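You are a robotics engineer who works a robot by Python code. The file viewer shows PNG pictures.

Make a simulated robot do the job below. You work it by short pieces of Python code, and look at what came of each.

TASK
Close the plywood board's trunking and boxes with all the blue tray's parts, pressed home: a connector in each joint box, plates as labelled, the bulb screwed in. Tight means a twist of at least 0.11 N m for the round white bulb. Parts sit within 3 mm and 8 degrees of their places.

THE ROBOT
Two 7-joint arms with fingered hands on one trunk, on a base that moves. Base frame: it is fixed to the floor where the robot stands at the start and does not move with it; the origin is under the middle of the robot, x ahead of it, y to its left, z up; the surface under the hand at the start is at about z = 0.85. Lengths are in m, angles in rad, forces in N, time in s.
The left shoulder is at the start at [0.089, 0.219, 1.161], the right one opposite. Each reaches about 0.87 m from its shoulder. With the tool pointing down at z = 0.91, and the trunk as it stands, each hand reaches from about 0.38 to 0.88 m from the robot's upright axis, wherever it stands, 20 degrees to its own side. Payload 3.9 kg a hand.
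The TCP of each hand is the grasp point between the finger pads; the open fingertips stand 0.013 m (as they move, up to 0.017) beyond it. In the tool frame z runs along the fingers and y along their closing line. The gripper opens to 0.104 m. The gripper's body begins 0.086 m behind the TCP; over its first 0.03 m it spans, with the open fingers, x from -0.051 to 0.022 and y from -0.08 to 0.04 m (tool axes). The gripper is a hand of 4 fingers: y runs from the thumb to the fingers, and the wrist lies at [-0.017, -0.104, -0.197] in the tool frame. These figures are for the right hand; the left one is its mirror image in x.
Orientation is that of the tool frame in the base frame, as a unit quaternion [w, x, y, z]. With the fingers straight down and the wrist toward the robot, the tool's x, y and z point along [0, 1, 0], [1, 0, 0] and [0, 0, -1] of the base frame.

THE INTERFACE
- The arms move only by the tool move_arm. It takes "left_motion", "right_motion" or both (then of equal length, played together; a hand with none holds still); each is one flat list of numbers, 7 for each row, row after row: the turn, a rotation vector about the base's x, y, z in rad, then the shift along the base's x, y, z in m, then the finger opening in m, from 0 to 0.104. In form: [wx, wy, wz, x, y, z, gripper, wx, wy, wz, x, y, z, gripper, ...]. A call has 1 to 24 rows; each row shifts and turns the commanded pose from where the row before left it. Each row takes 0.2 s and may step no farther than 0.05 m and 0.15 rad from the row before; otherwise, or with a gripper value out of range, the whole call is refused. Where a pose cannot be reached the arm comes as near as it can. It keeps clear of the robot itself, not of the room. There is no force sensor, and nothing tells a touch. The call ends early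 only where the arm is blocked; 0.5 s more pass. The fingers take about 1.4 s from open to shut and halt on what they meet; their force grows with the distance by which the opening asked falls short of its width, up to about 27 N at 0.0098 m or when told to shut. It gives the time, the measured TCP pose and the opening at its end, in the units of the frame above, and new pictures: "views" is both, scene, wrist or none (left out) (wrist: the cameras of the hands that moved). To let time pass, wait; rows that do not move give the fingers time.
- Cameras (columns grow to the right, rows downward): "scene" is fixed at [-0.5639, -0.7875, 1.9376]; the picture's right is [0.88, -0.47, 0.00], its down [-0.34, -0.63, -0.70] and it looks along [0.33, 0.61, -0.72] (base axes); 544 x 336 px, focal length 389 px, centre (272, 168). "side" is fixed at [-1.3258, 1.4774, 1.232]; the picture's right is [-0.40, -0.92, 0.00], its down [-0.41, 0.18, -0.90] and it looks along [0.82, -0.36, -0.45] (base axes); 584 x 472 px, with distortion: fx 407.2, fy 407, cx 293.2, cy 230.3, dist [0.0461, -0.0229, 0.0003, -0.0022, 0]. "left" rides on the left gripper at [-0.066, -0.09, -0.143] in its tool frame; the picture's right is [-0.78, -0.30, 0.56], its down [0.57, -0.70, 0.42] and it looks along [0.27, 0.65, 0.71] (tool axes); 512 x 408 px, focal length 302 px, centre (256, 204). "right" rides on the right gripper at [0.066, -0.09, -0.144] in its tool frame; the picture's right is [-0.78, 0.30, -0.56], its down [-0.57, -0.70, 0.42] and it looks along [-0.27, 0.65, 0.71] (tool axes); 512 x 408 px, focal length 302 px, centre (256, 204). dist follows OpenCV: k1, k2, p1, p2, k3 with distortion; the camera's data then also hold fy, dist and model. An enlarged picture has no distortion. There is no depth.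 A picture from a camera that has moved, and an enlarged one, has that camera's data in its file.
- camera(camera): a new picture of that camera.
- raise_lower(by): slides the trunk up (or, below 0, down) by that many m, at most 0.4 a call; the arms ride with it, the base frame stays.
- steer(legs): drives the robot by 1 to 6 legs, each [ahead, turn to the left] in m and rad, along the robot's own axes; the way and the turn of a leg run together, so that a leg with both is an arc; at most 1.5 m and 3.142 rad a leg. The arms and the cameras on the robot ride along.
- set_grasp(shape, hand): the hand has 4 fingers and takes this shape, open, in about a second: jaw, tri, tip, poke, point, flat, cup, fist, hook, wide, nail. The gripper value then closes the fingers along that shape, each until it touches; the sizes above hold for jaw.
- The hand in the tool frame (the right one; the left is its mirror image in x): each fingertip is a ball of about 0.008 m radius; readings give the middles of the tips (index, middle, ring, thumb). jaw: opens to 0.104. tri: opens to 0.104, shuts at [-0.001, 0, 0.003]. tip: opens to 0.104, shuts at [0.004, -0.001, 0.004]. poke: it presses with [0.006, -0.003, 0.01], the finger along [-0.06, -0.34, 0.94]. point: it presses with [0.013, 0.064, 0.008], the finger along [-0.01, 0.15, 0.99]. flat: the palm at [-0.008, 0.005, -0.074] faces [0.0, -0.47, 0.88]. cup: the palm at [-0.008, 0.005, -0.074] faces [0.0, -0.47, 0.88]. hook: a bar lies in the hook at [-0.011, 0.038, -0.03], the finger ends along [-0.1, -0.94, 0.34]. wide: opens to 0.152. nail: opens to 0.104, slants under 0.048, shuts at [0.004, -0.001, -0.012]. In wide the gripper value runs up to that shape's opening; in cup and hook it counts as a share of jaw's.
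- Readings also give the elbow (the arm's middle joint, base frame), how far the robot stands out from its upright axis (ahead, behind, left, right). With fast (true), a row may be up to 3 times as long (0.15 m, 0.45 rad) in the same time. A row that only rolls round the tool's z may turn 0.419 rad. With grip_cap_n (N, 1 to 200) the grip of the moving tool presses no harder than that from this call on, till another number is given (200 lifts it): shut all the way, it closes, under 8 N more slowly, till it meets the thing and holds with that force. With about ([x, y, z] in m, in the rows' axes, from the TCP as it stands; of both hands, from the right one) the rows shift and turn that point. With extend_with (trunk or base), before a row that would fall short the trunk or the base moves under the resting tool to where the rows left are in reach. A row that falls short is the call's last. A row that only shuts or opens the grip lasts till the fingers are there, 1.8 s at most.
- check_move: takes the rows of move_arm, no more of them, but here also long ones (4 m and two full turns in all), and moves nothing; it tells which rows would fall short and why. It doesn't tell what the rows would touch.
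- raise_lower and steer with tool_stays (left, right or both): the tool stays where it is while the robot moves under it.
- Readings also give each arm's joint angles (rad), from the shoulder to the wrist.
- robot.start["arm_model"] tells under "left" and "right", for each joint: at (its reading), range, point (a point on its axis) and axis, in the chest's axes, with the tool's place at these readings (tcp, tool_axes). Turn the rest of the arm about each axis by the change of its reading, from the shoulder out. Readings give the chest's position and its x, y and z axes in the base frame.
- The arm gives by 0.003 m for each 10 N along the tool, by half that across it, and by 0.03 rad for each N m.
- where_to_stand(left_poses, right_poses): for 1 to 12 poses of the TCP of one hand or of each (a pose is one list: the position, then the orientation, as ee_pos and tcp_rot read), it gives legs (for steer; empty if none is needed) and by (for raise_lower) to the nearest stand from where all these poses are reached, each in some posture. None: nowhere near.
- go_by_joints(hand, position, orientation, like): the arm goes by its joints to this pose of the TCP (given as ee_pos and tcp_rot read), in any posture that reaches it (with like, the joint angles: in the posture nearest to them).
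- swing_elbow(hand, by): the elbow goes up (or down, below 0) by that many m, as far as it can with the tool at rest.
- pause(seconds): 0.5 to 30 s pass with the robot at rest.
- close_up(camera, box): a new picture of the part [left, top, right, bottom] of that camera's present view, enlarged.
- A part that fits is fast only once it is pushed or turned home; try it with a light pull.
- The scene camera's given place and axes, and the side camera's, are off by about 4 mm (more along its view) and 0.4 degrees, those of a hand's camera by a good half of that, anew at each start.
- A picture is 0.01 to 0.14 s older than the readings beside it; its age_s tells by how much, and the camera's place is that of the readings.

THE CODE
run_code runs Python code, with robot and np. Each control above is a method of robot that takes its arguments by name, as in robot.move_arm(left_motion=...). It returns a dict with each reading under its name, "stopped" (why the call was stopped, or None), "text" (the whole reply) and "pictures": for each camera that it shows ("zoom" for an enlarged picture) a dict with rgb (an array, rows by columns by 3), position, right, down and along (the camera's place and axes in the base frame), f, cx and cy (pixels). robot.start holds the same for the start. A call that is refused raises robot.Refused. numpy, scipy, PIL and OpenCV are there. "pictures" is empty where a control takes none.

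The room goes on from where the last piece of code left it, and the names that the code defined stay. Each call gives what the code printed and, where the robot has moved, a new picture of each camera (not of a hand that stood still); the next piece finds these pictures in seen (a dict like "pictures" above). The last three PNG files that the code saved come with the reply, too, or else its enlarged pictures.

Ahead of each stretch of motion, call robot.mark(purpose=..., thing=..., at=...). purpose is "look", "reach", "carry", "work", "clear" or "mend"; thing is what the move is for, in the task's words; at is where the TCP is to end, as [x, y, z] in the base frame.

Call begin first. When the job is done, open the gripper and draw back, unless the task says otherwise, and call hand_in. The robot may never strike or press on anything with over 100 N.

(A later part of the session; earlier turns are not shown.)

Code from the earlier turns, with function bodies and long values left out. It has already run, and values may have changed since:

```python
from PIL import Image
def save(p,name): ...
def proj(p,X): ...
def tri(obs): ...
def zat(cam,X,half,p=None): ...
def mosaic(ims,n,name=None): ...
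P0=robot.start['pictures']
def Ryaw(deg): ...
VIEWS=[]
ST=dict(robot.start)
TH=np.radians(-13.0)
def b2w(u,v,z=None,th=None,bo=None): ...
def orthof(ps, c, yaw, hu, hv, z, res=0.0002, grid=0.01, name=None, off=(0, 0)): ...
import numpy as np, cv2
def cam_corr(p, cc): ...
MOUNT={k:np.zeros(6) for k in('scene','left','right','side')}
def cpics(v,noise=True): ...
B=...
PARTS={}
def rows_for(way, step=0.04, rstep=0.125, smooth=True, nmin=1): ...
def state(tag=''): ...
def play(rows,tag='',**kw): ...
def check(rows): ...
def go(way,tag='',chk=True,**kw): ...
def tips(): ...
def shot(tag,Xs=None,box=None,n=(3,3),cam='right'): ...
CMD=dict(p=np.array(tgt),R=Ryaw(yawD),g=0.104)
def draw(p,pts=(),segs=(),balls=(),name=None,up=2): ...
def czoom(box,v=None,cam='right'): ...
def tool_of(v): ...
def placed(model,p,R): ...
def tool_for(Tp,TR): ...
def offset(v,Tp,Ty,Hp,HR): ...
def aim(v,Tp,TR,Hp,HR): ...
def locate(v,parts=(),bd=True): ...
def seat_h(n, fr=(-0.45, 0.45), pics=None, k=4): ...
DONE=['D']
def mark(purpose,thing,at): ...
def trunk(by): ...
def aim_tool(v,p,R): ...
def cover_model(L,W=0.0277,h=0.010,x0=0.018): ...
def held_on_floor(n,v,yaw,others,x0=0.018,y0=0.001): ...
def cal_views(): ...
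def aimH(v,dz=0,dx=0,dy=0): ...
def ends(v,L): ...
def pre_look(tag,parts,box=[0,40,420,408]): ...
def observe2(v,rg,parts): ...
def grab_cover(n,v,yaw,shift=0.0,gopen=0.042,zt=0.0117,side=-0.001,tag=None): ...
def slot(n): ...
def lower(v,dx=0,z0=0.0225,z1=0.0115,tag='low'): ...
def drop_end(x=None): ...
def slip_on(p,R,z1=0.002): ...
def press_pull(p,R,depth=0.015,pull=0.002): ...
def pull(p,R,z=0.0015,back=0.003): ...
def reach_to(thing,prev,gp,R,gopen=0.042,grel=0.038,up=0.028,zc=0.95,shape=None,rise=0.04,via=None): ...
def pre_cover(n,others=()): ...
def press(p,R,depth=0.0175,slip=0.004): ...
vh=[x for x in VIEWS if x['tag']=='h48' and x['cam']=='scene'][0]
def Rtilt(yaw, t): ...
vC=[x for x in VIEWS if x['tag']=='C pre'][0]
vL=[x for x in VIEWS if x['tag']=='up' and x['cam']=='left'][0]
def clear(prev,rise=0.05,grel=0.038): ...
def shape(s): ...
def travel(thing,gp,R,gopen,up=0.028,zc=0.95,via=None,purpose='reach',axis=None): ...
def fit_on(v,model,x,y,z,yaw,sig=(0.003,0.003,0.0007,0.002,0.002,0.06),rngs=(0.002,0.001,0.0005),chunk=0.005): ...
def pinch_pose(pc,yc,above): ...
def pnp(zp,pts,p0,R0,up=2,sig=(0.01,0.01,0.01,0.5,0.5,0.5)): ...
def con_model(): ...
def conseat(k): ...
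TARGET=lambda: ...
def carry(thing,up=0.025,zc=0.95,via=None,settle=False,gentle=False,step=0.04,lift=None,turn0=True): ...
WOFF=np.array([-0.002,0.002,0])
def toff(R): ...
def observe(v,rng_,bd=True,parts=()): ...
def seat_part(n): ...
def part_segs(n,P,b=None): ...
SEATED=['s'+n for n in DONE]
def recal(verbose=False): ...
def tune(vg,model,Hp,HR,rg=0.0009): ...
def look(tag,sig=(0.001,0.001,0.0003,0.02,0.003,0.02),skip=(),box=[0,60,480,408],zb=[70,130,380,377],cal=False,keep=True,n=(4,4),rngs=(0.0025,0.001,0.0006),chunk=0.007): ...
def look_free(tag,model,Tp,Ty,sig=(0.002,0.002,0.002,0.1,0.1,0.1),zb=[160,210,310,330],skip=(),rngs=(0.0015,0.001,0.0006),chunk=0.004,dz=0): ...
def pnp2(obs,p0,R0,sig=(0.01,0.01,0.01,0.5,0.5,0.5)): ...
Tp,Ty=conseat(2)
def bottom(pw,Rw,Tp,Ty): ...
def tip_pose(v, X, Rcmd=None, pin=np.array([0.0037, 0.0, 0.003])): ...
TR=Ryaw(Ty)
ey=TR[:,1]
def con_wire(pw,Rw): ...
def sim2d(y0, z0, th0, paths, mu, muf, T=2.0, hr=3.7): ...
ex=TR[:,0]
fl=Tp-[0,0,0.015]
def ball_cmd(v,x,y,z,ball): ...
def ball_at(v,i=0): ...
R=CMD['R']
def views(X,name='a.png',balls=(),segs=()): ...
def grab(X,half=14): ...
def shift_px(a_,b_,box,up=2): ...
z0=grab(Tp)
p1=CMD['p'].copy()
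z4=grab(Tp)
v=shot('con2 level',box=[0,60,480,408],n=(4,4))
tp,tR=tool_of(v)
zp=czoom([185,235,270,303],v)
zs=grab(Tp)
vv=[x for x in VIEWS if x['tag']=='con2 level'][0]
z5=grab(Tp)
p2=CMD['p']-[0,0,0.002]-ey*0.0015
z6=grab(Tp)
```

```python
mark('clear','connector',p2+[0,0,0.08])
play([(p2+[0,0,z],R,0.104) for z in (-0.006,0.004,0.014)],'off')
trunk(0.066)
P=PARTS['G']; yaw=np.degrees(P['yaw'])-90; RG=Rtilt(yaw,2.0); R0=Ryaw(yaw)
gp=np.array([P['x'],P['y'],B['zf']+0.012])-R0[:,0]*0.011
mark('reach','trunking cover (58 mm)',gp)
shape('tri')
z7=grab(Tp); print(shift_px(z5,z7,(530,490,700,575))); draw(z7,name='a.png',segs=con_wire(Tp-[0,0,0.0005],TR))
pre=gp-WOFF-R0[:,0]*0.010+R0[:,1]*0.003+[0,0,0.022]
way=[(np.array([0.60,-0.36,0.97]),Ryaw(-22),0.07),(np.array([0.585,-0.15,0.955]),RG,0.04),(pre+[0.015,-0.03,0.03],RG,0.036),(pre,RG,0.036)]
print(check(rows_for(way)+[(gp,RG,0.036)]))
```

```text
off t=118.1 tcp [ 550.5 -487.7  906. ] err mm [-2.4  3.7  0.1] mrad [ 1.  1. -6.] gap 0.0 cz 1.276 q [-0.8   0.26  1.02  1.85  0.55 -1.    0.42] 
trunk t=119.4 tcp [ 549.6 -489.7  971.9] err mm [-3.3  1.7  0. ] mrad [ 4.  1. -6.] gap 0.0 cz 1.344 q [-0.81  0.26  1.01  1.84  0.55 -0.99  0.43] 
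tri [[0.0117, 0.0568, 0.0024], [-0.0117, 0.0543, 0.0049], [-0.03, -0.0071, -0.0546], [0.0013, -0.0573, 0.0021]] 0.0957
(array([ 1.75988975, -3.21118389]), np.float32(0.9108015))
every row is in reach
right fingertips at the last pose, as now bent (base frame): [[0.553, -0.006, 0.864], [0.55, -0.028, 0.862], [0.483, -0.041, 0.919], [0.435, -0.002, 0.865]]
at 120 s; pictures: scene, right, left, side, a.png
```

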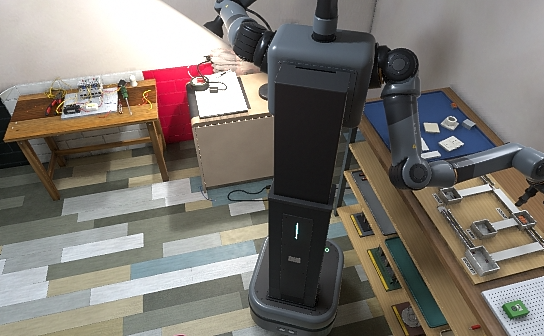

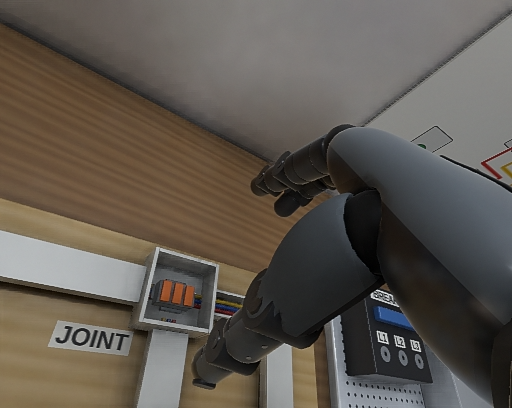

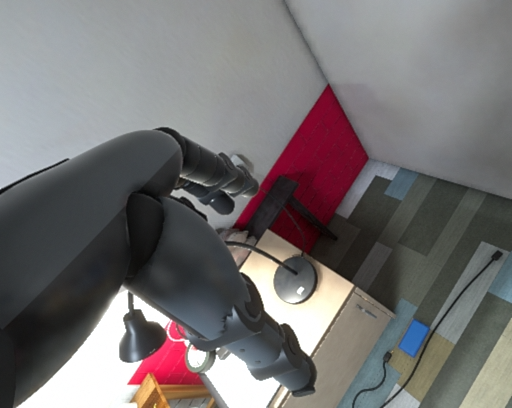

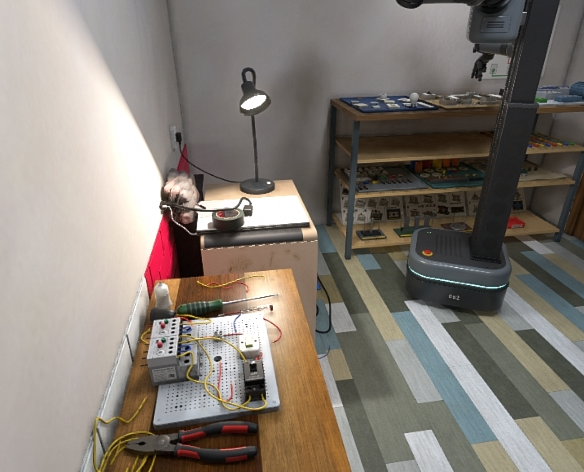

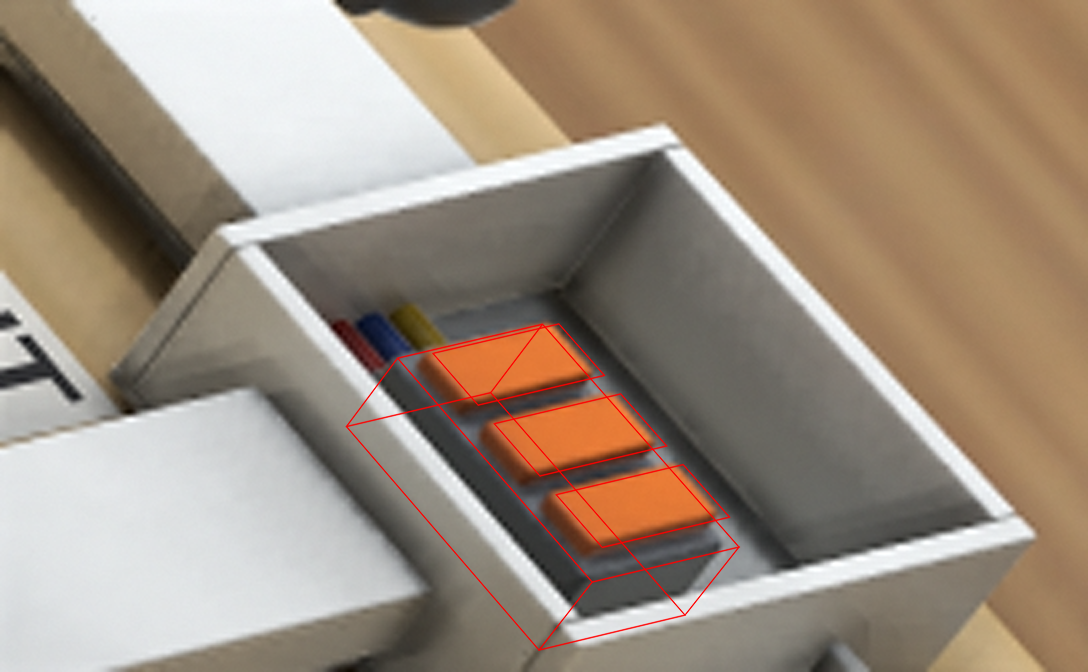

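```python
import inspect
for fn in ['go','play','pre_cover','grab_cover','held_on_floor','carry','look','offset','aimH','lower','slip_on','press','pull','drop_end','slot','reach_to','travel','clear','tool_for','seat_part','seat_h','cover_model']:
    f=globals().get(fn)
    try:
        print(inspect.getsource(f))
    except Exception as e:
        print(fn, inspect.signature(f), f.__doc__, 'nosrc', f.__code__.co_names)
print(len(way)); 
for w in way: print(np.round(w[0],4), w[2])
print(gp, pre, yaw)
```

```text
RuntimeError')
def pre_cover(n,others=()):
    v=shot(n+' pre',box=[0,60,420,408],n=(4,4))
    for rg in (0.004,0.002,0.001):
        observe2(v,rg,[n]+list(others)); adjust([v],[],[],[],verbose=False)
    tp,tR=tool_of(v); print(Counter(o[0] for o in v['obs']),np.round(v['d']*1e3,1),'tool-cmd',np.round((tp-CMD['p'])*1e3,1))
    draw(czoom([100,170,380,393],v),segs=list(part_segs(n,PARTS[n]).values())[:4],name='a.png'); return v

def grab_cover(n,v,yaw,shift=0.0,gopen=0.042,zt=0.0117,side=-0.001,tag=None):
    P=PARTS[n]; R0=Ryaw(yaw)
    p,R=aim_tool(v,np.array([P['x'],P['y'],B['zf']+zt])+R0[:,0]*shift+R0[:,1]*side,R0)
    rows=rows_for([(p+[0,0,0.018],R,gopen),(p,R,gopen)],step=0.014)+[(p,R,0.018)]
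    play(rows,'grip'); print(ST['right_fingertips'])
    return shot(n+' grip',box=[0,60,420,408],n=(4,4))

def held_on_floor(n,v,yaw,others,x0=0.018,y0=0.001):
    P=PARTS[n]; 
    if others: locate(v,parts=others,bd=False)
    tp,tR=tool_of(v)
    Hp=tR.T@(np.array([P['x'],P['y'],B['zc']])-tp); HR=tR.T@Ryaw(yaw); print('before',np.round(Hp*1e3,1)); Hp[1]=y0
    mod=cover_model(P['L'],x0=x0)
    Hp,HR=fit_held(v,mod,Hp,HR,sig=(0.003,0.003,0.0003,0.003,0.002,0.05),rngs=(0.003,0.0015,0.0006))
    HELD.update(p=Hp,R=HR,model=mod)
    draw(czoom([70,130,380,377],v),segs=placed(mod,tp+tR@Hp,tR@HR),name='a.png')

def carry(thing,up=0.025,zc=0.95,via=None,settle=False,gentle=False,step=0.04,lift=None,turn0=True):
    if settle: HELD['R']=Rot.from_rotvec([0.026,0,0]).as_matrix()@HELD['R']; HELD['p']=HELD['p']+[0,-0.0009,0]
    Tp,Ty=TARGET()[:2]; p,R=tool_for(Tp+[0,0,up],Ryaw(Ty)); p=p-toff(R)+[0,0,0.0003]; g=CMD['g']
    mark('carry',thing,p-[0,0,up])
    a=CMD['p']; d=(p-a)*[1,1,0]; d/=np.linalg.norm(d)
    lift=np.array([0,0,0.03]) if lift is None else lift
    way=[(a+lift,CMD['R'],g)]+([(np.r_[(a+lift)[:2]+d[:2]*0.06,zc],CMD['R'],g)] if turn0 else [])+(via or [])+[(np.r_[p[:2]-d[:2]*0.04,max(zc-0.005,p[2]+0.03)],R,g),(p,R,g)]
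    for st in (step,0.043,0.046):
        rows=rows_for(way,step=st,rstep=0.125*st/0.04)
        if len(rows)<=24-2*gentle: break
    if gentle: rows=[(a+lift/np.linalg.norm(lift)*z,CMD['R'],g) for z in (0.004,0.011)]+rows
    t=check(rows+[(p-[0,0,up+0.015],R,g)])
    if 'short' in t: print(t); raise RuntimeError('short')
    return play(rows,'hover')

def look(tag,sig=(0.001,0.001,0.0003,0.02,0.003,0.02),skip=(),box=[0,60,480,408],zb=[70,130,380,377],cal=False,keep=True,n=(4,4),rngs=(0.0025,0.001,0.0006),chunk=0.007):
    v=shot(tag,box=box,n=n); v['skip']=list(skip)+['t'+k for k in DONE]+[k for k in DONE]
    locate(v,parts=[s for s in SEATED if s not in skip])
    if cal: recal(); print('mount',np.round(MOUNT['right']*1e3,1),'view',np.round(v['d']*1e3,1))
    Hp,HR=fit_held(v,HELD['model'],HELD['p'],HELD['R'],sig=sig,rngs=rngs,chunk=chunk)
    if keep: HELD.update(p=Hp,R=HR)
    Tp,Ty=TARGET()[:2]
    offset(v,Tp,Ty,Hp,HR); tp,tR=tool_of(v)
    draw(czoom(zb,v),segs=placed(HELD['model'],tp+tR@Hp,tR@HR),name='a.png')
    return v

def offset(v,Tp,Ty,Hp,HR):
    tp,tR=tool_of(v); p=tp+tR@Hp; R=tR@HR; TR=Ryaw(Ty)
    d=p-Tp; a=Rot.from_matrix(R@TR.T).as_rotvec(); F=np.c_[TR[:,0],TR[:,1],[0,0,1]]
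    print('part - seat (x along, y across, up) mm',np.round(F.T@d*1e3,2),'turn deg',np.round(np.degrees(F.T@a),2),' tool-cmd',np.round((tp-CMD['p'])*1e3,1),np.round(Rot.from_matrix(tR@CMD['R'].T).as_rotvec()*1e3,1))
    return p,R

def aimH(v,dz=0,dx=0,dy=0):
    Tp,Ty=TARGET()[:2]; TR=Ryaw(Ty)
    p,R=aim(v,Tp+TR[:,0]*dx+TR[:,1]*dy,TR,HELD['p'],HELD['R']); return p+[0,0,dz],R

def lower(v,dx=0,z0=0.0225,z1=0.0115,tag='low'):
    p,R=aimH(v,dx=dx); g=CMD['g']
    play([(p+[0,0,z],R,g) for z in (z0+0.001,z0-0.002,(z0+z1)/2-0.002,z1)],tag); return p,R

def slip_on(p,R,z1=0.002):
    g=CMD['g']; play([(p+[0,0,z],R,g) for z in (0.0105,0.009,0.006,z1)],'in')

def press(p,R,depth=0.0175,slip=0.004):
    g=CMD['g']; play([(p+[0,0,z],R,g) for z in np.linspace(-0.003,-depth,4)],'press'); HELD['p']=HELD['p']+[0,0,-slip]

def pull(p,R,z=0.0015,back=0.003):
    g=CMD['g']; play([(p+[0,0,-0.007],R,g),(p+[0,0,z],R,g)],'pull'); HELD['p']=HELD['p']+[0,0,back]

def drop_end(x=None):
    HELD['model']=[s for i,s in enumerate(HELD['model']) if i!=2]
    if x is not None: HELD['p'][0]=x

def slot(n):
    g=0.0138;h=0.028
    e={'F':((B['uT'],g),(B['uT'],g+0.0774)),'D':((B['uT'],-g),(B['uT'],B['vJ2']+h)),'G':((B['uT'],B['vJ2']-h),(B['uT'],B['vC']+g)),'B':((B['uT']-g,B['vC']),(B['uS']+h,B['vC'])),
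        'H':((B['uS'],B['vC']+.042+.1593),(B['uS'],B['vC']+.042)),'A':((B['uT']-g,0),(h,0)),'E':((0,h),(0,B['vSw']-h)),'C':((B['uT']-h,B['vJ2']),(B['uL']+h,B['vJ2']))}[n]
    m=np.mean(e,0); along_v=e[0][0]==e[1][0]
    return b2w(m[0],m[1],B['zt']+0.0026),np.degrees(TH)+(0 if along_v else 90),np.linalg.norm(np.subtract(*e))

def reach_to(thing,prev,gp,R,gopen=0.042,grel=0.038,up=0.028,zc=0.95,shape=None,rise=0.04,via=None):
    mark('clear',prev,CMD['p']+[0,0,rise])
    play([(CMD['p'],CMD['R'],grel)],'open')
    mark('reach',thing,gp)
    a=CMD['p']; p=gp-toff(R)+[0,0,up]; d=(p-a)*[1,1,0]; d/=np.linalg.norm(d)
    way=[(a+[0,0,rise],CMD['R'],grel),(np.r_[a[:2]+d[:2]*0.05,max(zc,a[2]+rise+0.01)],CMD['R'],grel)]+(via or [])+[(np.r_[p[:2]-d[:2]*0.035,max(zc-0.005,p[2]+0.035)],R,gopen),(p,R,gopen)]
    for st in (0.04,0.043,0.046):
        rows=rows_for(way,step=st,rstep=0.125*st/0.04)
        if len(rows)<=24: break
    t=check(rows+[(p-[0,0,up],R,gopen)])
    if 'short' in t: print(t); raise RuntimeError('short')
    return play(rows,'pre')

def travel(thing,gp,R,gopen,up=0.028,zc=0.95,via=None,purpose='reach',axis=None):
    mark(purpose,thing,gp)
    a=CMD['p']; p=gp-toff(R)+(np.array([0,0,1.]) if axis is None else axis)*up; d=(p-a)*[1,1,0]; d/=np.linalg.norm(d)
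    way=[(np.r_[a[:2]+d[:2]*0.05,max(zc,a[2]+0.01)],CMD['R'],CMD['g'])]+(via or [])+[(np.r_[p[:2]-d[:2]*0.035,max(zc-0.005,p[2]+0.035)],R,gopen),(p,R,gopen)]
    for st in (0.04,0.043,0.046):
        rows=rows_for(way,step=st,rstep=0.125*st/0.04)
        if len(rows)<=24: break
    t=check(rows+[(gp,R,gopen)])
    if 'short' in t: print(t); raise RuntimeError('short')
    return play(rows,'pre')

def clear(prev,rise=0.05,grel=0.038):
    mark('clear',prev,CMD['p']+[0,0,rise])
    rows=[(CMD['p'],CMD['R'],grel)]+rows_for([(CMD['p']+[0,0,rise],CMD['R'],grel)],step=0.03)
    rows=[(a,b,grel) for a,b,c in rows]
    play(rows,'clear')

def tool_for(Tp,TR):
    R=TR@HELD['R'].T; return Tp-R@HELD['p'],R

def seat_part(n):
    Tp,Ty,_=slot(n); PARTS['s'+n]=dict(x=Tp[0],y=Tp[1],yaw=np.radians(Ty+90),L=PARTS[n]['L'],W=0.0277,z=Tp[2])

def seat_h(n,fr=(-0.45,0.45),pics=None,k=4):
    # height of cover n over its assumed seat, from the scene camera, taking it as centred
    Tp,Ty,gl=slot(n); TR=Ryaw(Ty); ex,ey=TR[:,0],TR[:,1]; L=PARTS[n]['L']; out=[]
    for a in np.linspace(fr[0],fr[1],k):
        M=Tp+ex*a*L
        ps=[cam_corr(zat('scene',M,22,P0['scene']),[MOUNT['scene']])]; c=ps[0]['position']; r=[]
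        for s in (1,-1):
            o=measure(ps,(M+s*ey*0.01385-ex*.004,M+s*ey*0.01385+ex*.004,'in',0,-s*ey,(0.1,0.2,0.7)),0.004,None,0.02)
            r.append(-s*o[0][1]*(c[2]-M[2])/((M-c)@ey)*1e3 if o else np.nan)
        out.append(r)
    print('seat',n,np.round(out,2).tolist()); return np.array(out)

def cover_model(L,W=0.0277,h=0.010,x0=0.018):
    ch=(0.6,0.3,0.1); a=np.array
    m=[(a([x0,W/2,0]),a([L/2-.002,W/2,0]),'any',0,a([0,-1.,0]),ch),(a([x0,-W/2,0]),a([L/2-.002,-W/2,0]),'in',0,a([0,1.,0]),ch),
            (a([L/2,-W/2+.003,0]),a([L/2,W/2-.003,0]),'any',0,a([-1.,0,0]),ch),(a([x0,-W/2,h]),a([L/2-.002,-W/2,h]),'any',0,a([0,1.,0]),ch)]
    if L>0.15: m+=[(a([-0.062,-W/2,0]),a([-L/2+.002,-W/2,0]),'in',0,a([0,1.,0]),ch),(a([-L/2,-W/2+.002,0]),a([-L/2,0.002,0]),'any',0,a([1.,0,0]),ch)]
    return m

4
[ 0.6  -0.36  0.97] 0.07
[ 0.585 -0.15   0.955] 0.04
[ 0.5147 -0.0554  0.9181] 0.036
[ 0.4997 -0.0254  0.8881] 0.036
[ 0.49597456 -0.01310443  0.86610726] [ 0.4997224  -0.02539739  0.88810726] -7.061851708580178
at 120 s; pictures: none, as the robot has not moved
```

```python
mark('reach','58 mm cover',gp)
go(way,'pre')
v=pre_cover('G')
print(state() if callable(state) else '')
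save(robot.camera(camera='scene')['pictures']['scene']['rgb'],'b.png') if False else None
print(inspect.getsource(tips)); print(tips())
```

```text
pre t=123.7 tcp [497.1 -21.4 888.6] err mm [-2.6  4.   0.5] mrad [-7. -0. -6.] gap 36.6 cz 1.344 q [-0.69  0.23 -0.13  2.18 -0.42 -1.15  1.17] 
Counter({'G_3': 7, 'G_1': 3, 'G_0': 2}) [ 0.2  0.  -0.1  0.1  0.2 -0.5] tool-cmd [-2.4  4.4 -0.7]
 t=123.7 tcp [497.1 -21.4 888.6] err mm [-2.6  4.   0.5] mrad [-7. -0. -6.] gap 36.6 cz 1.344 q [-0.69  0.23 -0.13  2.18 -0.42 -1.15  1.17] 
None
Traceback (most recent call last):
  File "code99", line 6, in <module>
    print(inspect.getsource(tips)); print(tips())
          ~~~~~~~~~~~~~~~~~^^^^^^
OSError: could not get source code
at 124 s; pictures: scene, right, side, a.png
```

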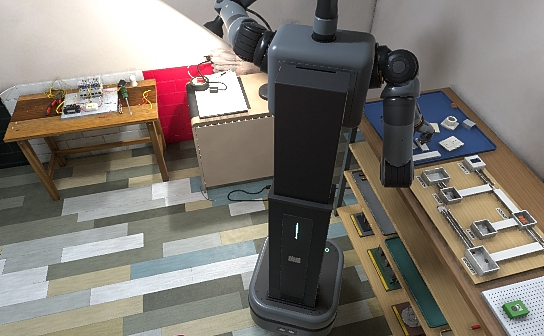

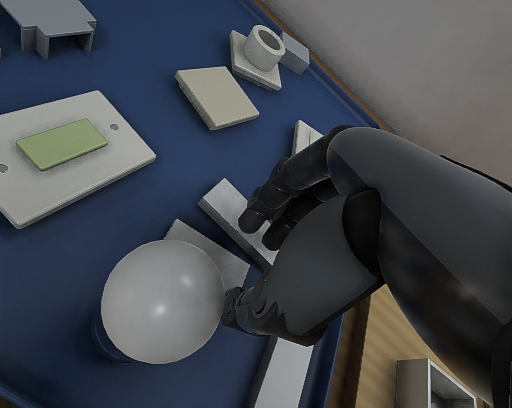

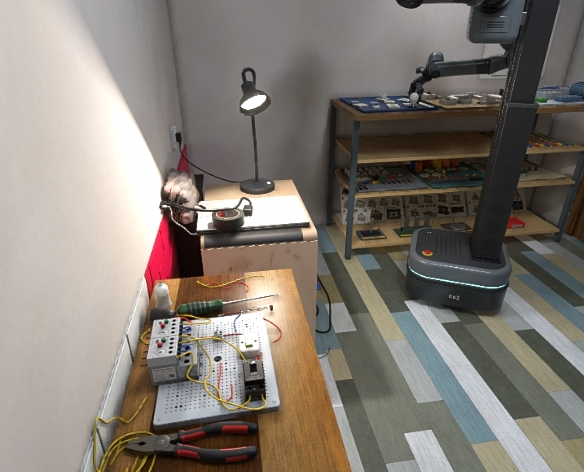

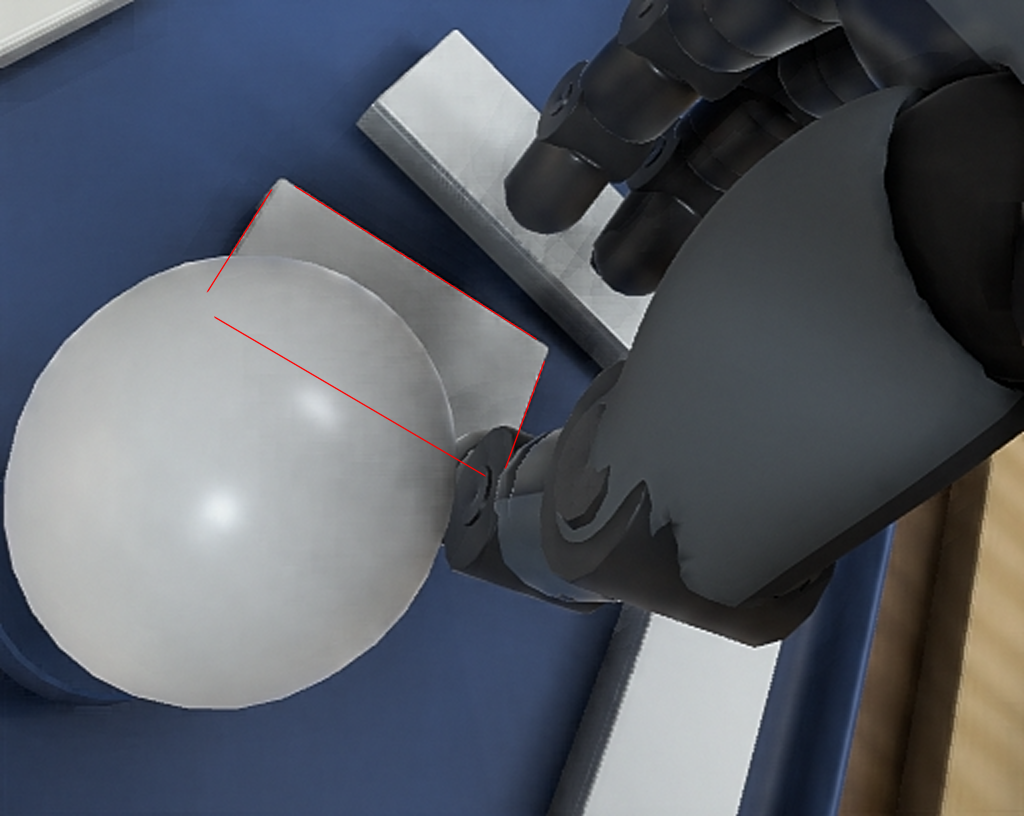

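```python
X=np.array([0.47,0.0,0.91])
a=zat('side',X,30,P0['side']); b=zat('scene',X,30,P0['scene'])
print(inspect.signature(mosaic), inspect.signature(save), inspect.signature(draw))
save(a['rgb'],'a.png'); save(b['rgb'],'b.png')
print(ST['right_fingertips'])
print(PARTS['G'],PARTS['F'],PARTS['H'])
```

```text
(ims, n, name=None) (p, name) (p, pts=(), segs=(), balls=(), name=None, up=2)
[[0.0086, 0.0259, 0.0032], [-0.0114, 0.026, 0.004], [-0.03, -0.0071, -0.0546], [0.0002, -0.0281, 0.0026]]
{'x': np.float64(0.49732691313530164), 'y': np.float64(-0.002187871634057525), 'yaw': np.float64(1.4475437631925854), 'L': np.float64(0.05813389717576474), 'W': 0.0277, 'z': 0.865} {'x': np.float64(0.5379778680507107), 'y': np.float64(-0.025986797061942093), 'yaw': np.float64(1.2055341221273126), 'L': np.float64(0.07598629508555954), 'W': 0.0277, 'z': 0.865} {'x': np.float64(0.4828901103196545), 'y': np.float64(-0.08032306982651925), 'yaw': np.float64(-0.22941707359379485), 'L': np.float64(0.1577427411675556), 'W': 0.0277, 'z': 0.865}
at 124 s; pictures: a.png, b.png
```

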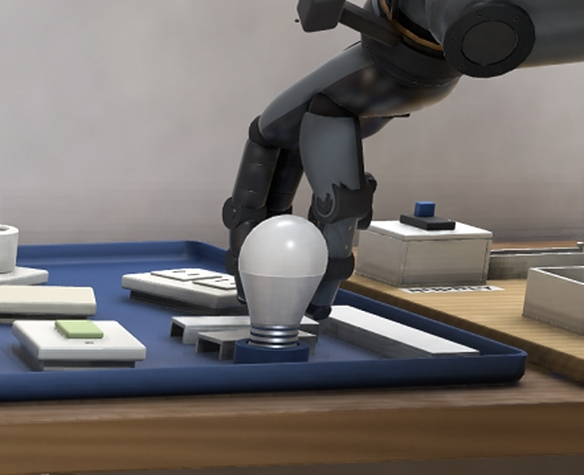

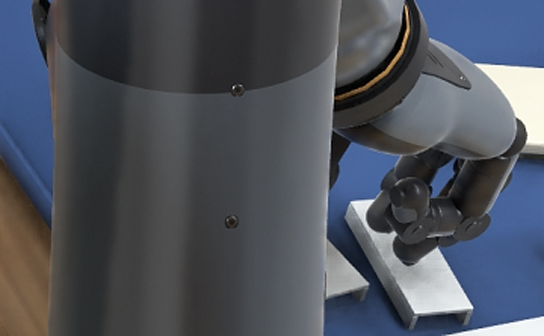

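```python
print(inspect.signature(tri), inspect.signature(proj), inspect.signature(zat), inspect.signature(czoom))
z=zat('side',np.array([0.465,-0.01,0.925]),14,P0['side'])
zr=czoom([180,200,400,375],v)
print(z.keys(), zr.keys(), zr['rgb'].shape)
save(np.array(Image.fromarray(z['rgb']).resize((z['rgb'].shape[1]*2,z['rgb'].shape[0]*2),Image.LANCZOS)),'a.png')
im=(np.clip((zr['rgb']/255.)**0.55,0,1)*255).astype(np.uint8)
save(np.array(Image.fromarray(im).resize((im.shape[1]*2,im.shape[0]*2),Image.LANCZOS)),'b.png')
```

```text
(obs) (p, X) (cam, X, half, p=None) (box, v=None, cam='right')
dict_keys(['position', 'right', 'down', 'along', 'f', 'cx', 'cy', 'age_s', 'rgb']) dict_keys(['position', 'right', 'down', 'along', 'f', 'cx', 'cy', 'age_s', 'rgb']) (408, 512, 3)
at 124 s; pictures: a.png, b.png
```

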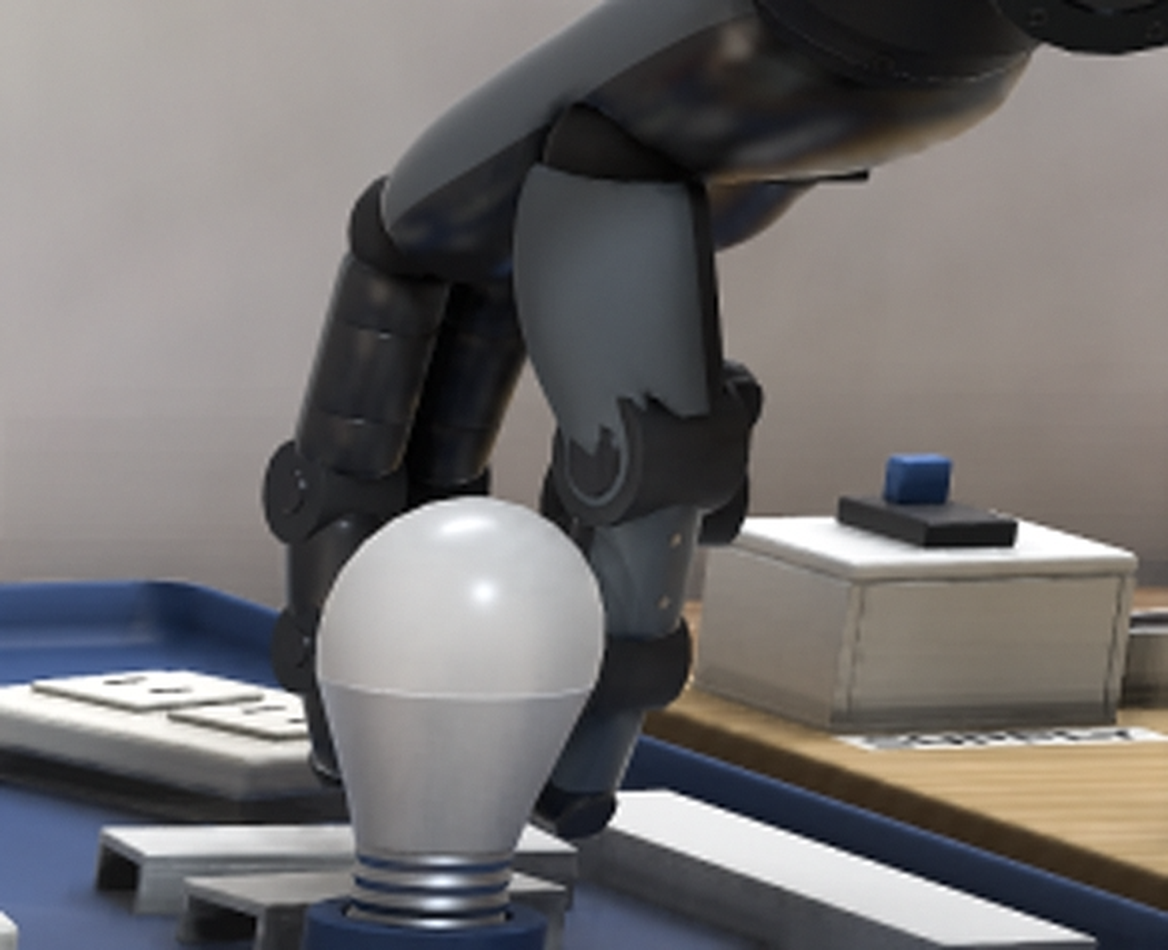

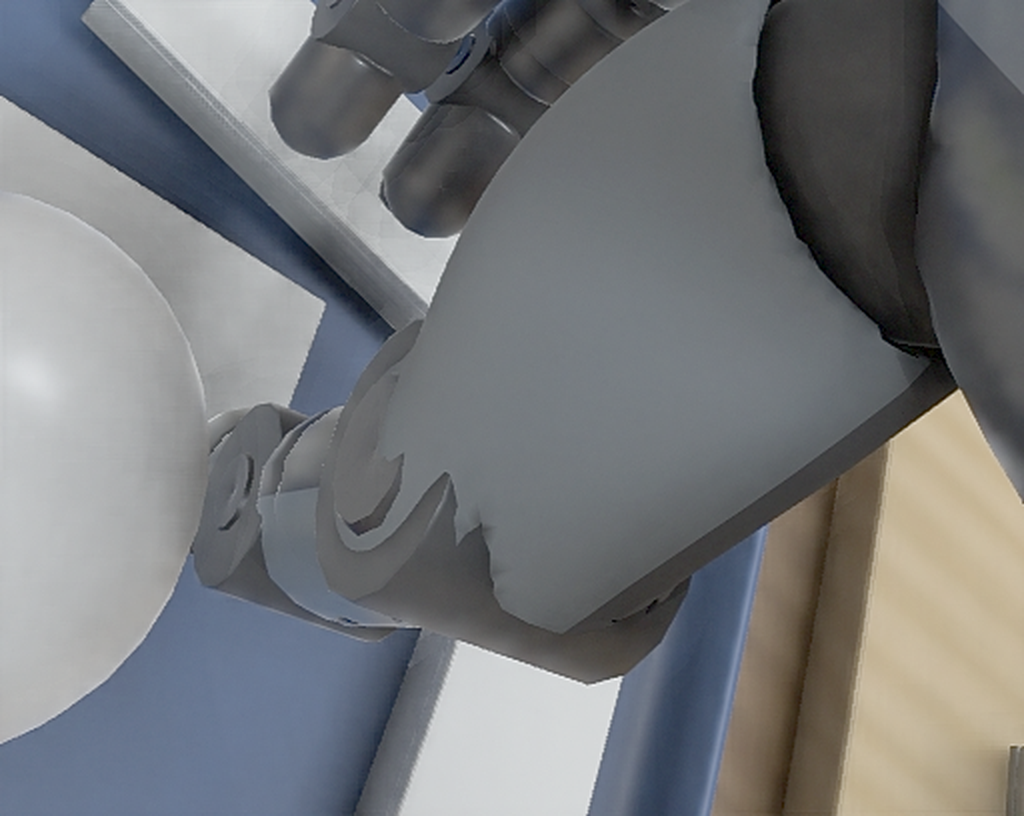

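```python
def rayd(p,u,v_):
    d=np.array(p['along'])+np.array(p['right'])*(u-p['cx'])/p['f']+np.array(p['down'])*(v_-p['cy'])/p['f']; return np.array(p['position']),d/np.linalg.norm(d)
def tri2(rs):
    A=sum(np.eye(3)-np.outer(d,d) for o,d in rs); b=sum((np.eye(3)-np.outer(d,d))@o for o,d in rs); X=np.linalg.solve(A,b)
    return X,[np.linalg.norm(np.cross(X-o,d)) for o,d in rs]
print(MOUNT.keys())
zs=cam_corr(z,[MOUNT['side']]) if 'side' in MOUNT else z
tp,tR=tool_of(v)
K,e=tri2([rayd(zs,592/2,468/2),rayd(zr,362/2,460/2)]); print('knuckle',K,e,np.round(tR.T@(K-tp)*1e3,1))
K2,e=tri2([rayd(zs,632/2,400/2),rayd(zr,445/2,473/2)]); print('tooth',K2,e,np.round(tR.T@(K2-tp)*1e3,1))
# bulb centre
zb_=czoom([80,220,250,380],v)
Bc,e=tri2([rayd(zs,462/2,643/2),rayd(czoom([100,170,380,393],v),230/2,482/2)]); print('bulb',Bc,e,np.round(tR.T@(Bc-tp)*1e3,1), 'r',143/2/zs['f']*np.linalg.norm(Bc-zs['position']))
print(np.round(RG.T@(Bc-gp)*1e3,1))
```

```text
dict_keys(['scene', 'left', 'right', 'side'])
knuckle [ 0.46030679 -0.00588735  0.92919069] [np.float64(0.0016543804921007735), np.float64(0.0016543804921006133)] [ 11.5 -38.5 -41.5]
tooth [ 0.45679157 -0.00814741  0.94014084] [np.float64(0.000700922502997781), np.float64(0.0007009225029979164)] [  9.1 -41.7 -52.6]
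bulb [0.45329543 0.02285524 0.90373823] [np.float64(0.0009744042007624423), np.float64(0.0009744042007622334)] [ 38.3 -49.2 -15.3] r 0.025770281957849236
[ 31.7 -46.8 -36.5]
at 124 s; pictures: 1165_zoom.png, 1166_zoom.png
```

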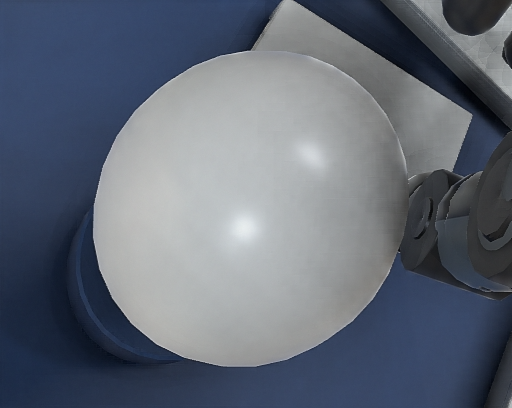

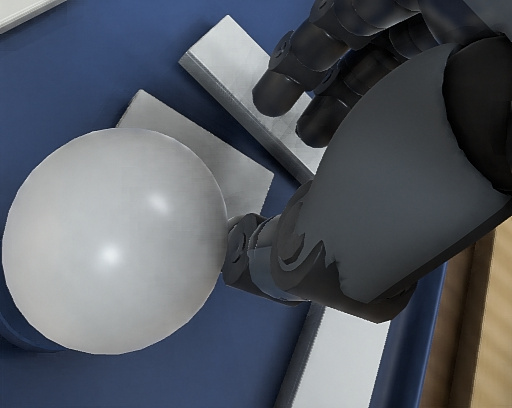

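```python
BULB=Bc.copy()
Tp,Ty,gl=slot('F'); print(Tp,Ty,gl)
X=b2w(B['uT'],0.08,B['zb'])
b=zat('scene',X,22,P0['scene']); save(np.array(Image.fromarray(b['rgb']).resize((1088,672),Image.LANCZOS)),'a.png')
P=PARTS['F']; yawF=np.degrees(P['yaw'])-90; print(yawF)
RF=Rtilt(yawF,2); R0=Ryaw(yawF)
gpF=np.array([P['x'],P['y'],B['zf']+0.0117])+R0[:,0]*0.009
print(check([(gpF+[0,0,0.022],RF,0.036),(gpF,RF,0.036),(gpF+[0,0,0.08],RF,0.036),(Tp+[0,0,0.08],Rtilt(Ty,2),0.036),(Tp-[0,0,0.015],Rtilt(Ty,2),0.036)]))
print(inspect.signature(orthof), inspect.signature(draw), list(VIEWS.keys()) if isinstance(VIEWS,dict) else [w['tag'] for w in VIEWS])
```

```text
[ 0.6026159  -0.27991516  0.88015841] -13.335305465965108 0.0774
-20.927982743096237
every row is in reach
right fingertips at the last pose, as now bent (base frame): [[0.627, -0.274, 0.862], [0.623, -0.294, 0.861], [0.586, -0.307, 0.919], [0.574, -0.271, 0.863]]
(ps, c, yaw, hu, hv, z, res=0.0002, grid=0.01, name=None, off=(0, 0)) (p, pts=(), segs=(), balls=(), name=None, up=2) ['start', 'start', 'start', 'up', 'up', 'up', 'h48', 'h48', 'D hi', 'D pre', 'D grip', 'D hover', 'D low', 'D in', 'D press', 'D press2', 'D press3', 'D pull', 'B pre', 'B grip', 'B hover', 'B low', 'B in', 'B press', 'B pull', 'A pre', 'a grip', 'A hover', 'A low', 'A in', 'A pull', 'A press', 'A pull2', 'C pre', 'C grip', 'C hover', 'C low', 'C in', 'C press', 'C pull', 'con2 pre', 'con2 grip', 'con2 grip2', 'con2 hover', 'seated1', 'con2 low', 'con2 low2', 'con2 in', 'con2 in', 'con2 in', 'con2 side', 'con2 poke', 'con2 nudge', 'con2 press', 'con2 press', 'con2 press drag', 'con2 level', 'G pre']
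at 124 s; pictures: scene, side, a.png
```

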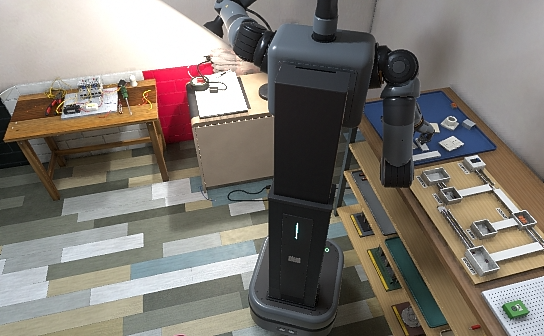

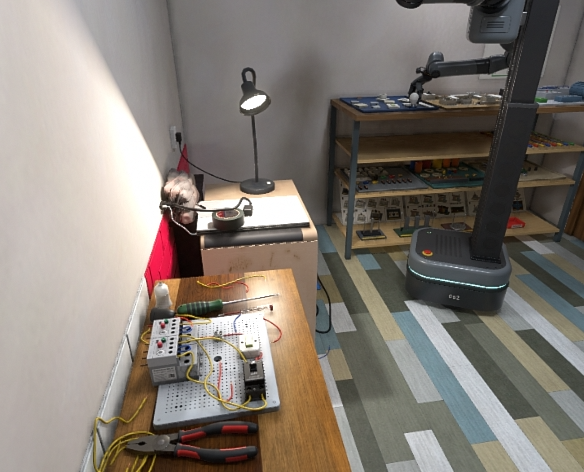

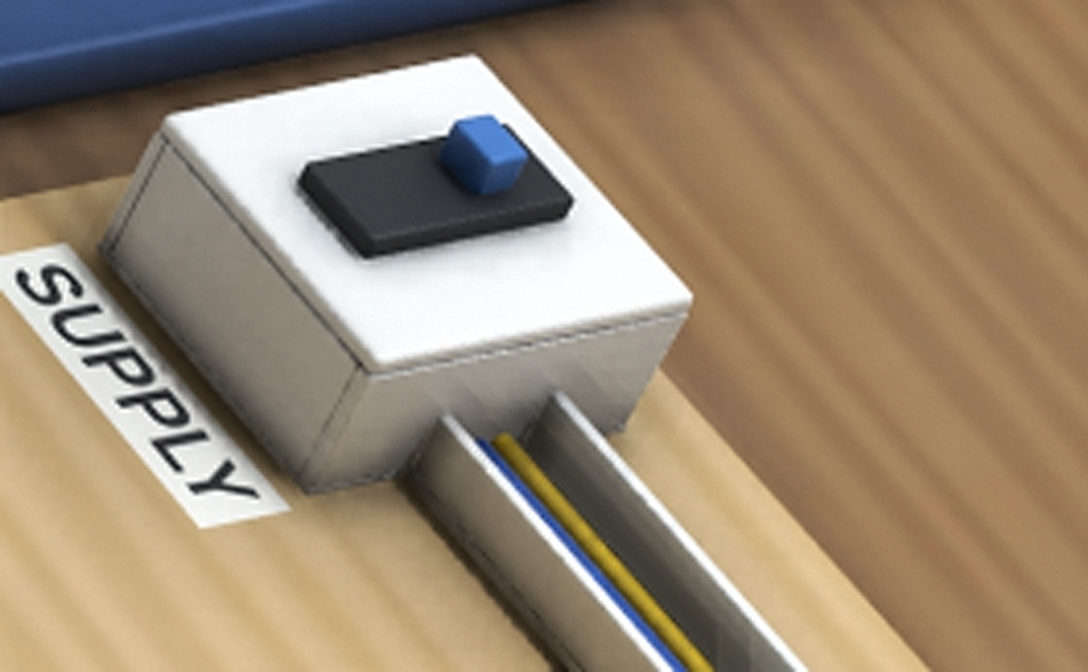

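```python
P=PARTS['F']; yaw=yawF; R0=Ryaw(yaw)
def gapFG(s):
    F=PARTS['F'];G=PARTS['G']; a=np.array([F['x'],F['y'],0])+R0[:,0]*s-R0[:,1]*0.01385
    nG=Ryaw(np.degrees(G['yaw'])-90)[:,1]; return (a-np.array([G['x'],G['y'],0]))@nG-0.01385
print([round(gapFG(s)*1e3,1) for s in (0,0.005,0.008,0.011)])
gp=np.array([P['x'],P['y'],B['zf']+0.0117])+R0[:,0]*0.009+R0[:,1]*0.0025
mark('reach','76 mm cover',gp)
off=tool_of(v)[0]-CMD['p']
go([(gp-off+[0,0,0.022],RF,0.032)],'pre',step=0.02)
v=pre_cover('F',others=['G']); print(ST['right_fingertips'])
```

```text
[np.float64(16.0), np.float64(17.2), np.float64(17.9), np.float64(18.6)]
pre t=125.0 tcp [543.8 -20.1 888.9] err mm [-2.1  2.8  0.4] mrad [ 2.  5. -0.] gap 32.8 cz 1.344 q [-0.5   0.2  -0.05  2.06 -0.41 -1.32  1.29] 
Counter({'F_3': 7, 'G_3': 7, 'G_2': 6, 'F_2': 4, 'F_b2': 4, 'F_0': 3, 'G_0': 3, 'G_1': 3}) [ 0.7 -0.4  2.   1.3  0.3 -1.4] tool-cmd [-2.4  3.6  0.2]
[[0.0089, 0.0233, 0.0035], [-0.0111, 0.0237, 0.0032], [-0.03, -0.0071, -0.0546], [0.0005, -0.0246, 0.0027]]
at 125 s; pictures: scene, right, side, a.png
```

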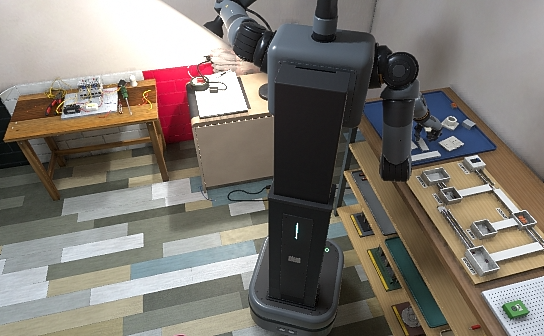

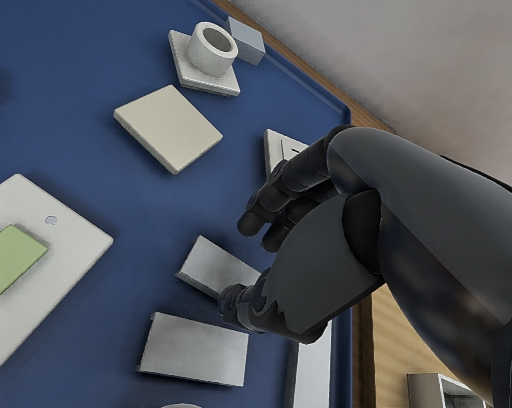

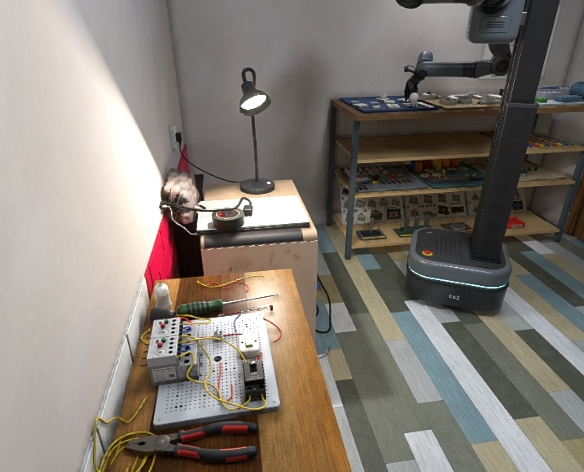

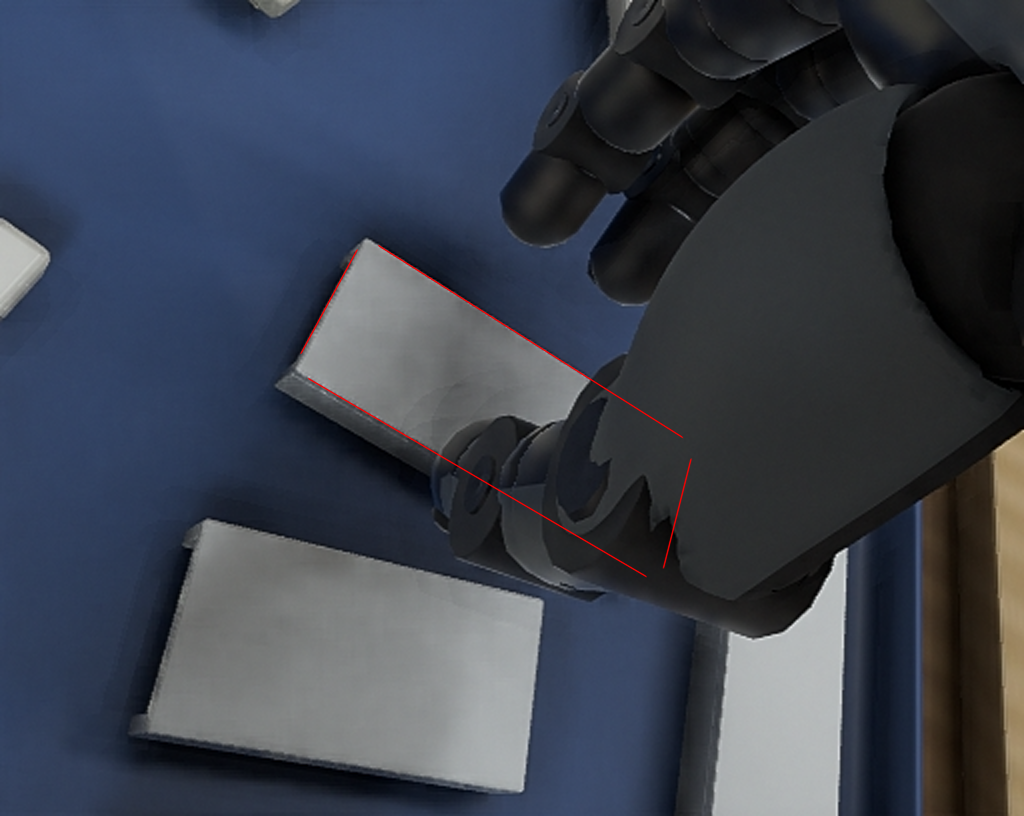

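```python
v=grab_cover('F',v,yaw,shift=0.009,gopen=0.032,side=0.0015)
print(state())
held_on_floor('F',v,yaw,['G'],x0=0.020)
```

```text
grip t=126.4 tcp [543.7 -18.4 867.7] err mm [-1.3  3.3  2.1] mrad [ 3.  2. -4.] gap 23.4 cz 1.344 q [-0.48  0.21 -0.08  1.98 -0.44 -1.31  1.33] 
[[0.0089, 0.0197, 0.0035], [-0.0102, 0.0189, 0.0045], [-0.03, -0.0071, -0.0546], [-0.001, -0.021, 0.0028]]
 t=126.4 tcp [543.7 -18.4 867.7] err mm [-1.3  3.3  2.1] mrad [ 3.  2. -4.] gap 23.4 cz 1.344 q [-0.48  0.21 -0.08  1.98 -0.44 -1.31  1.33] 
None
located with 8 edges, view noise [ 1.3 -1.1  1.8  1.6  0.7 -0.6]
before [-9.8 -3.3  2.8]
held: pos [-9.07 -1.79  2.84] rot deg [ 0.1  -0.13  1.07] n [2 2 3 2] med 0.02 sd [0.1 0.3 0.3 2.8 2.  7.7]
at 126 s; pictures: scene, right, side, a.png
```

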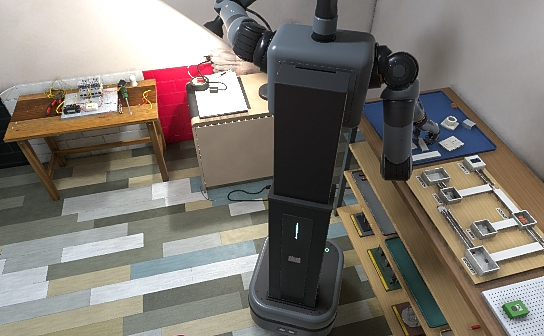

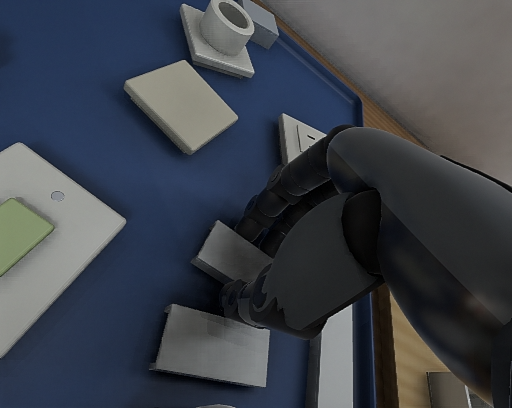

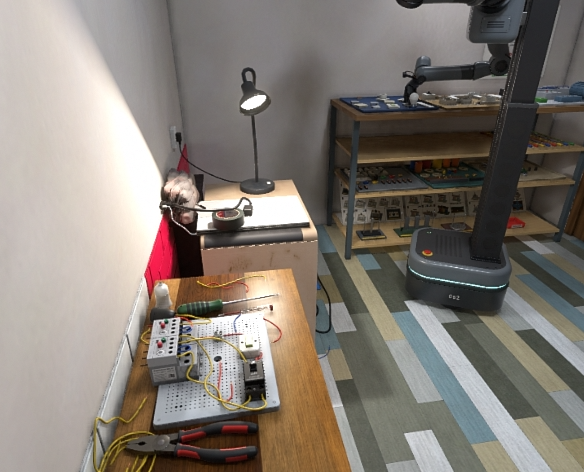

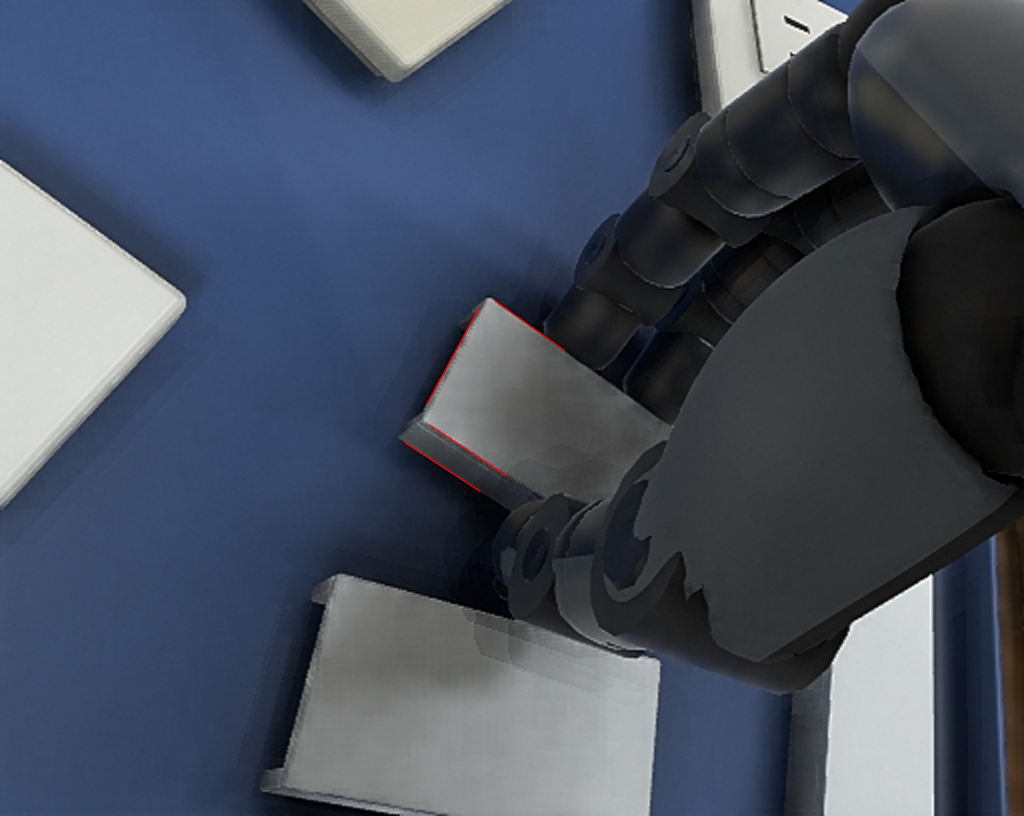

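```python
TARGET=lambda: slot('F')
carry('76 mm cover',up=0.028,zc=0.955,settle=True,gentle=True)
v=look('F hover',cal=True,sig=(0.001,0.001,0.0005,0.02,0.003,0.02))
```

```text
hover t=129.3 tcp [ 606.  -268.5  911. ] err mm [-3.1  5.1 -0.4] mrad [ 4.  2. -8.] gap 23.0 cz 1.343 q [-0.81  0.4   0.48  1.99  0.24 -0.88  0.8 ] 
located with 11 edges, view noise [-0.6 -0.7  0.2  1.  -0.6  0.7]
mount [ 1.4  1.6  0.6 -0.8 -1.7  0.6] view [-0.9 -0.5 -0.1  0.9 -0.7  0.1]
held: pos [-9.06 -1.16  2.28] rot deg [ 1.84 -0.09  1.1 ] n [1 2 3 2] med 0.02 sd [0.1 0.3 0.4 7.9 3.  7.6]
part - seat (x along, y across, up) mm [ 3.19 -1.19 28.54] turn deg [ 0.32  0.27 -0.41]  tool-cmd [-3.7  6.  -0.3] [ 4.   0.4 -6.4]
at 129 s; pictures: scene, right, side, a.png
```

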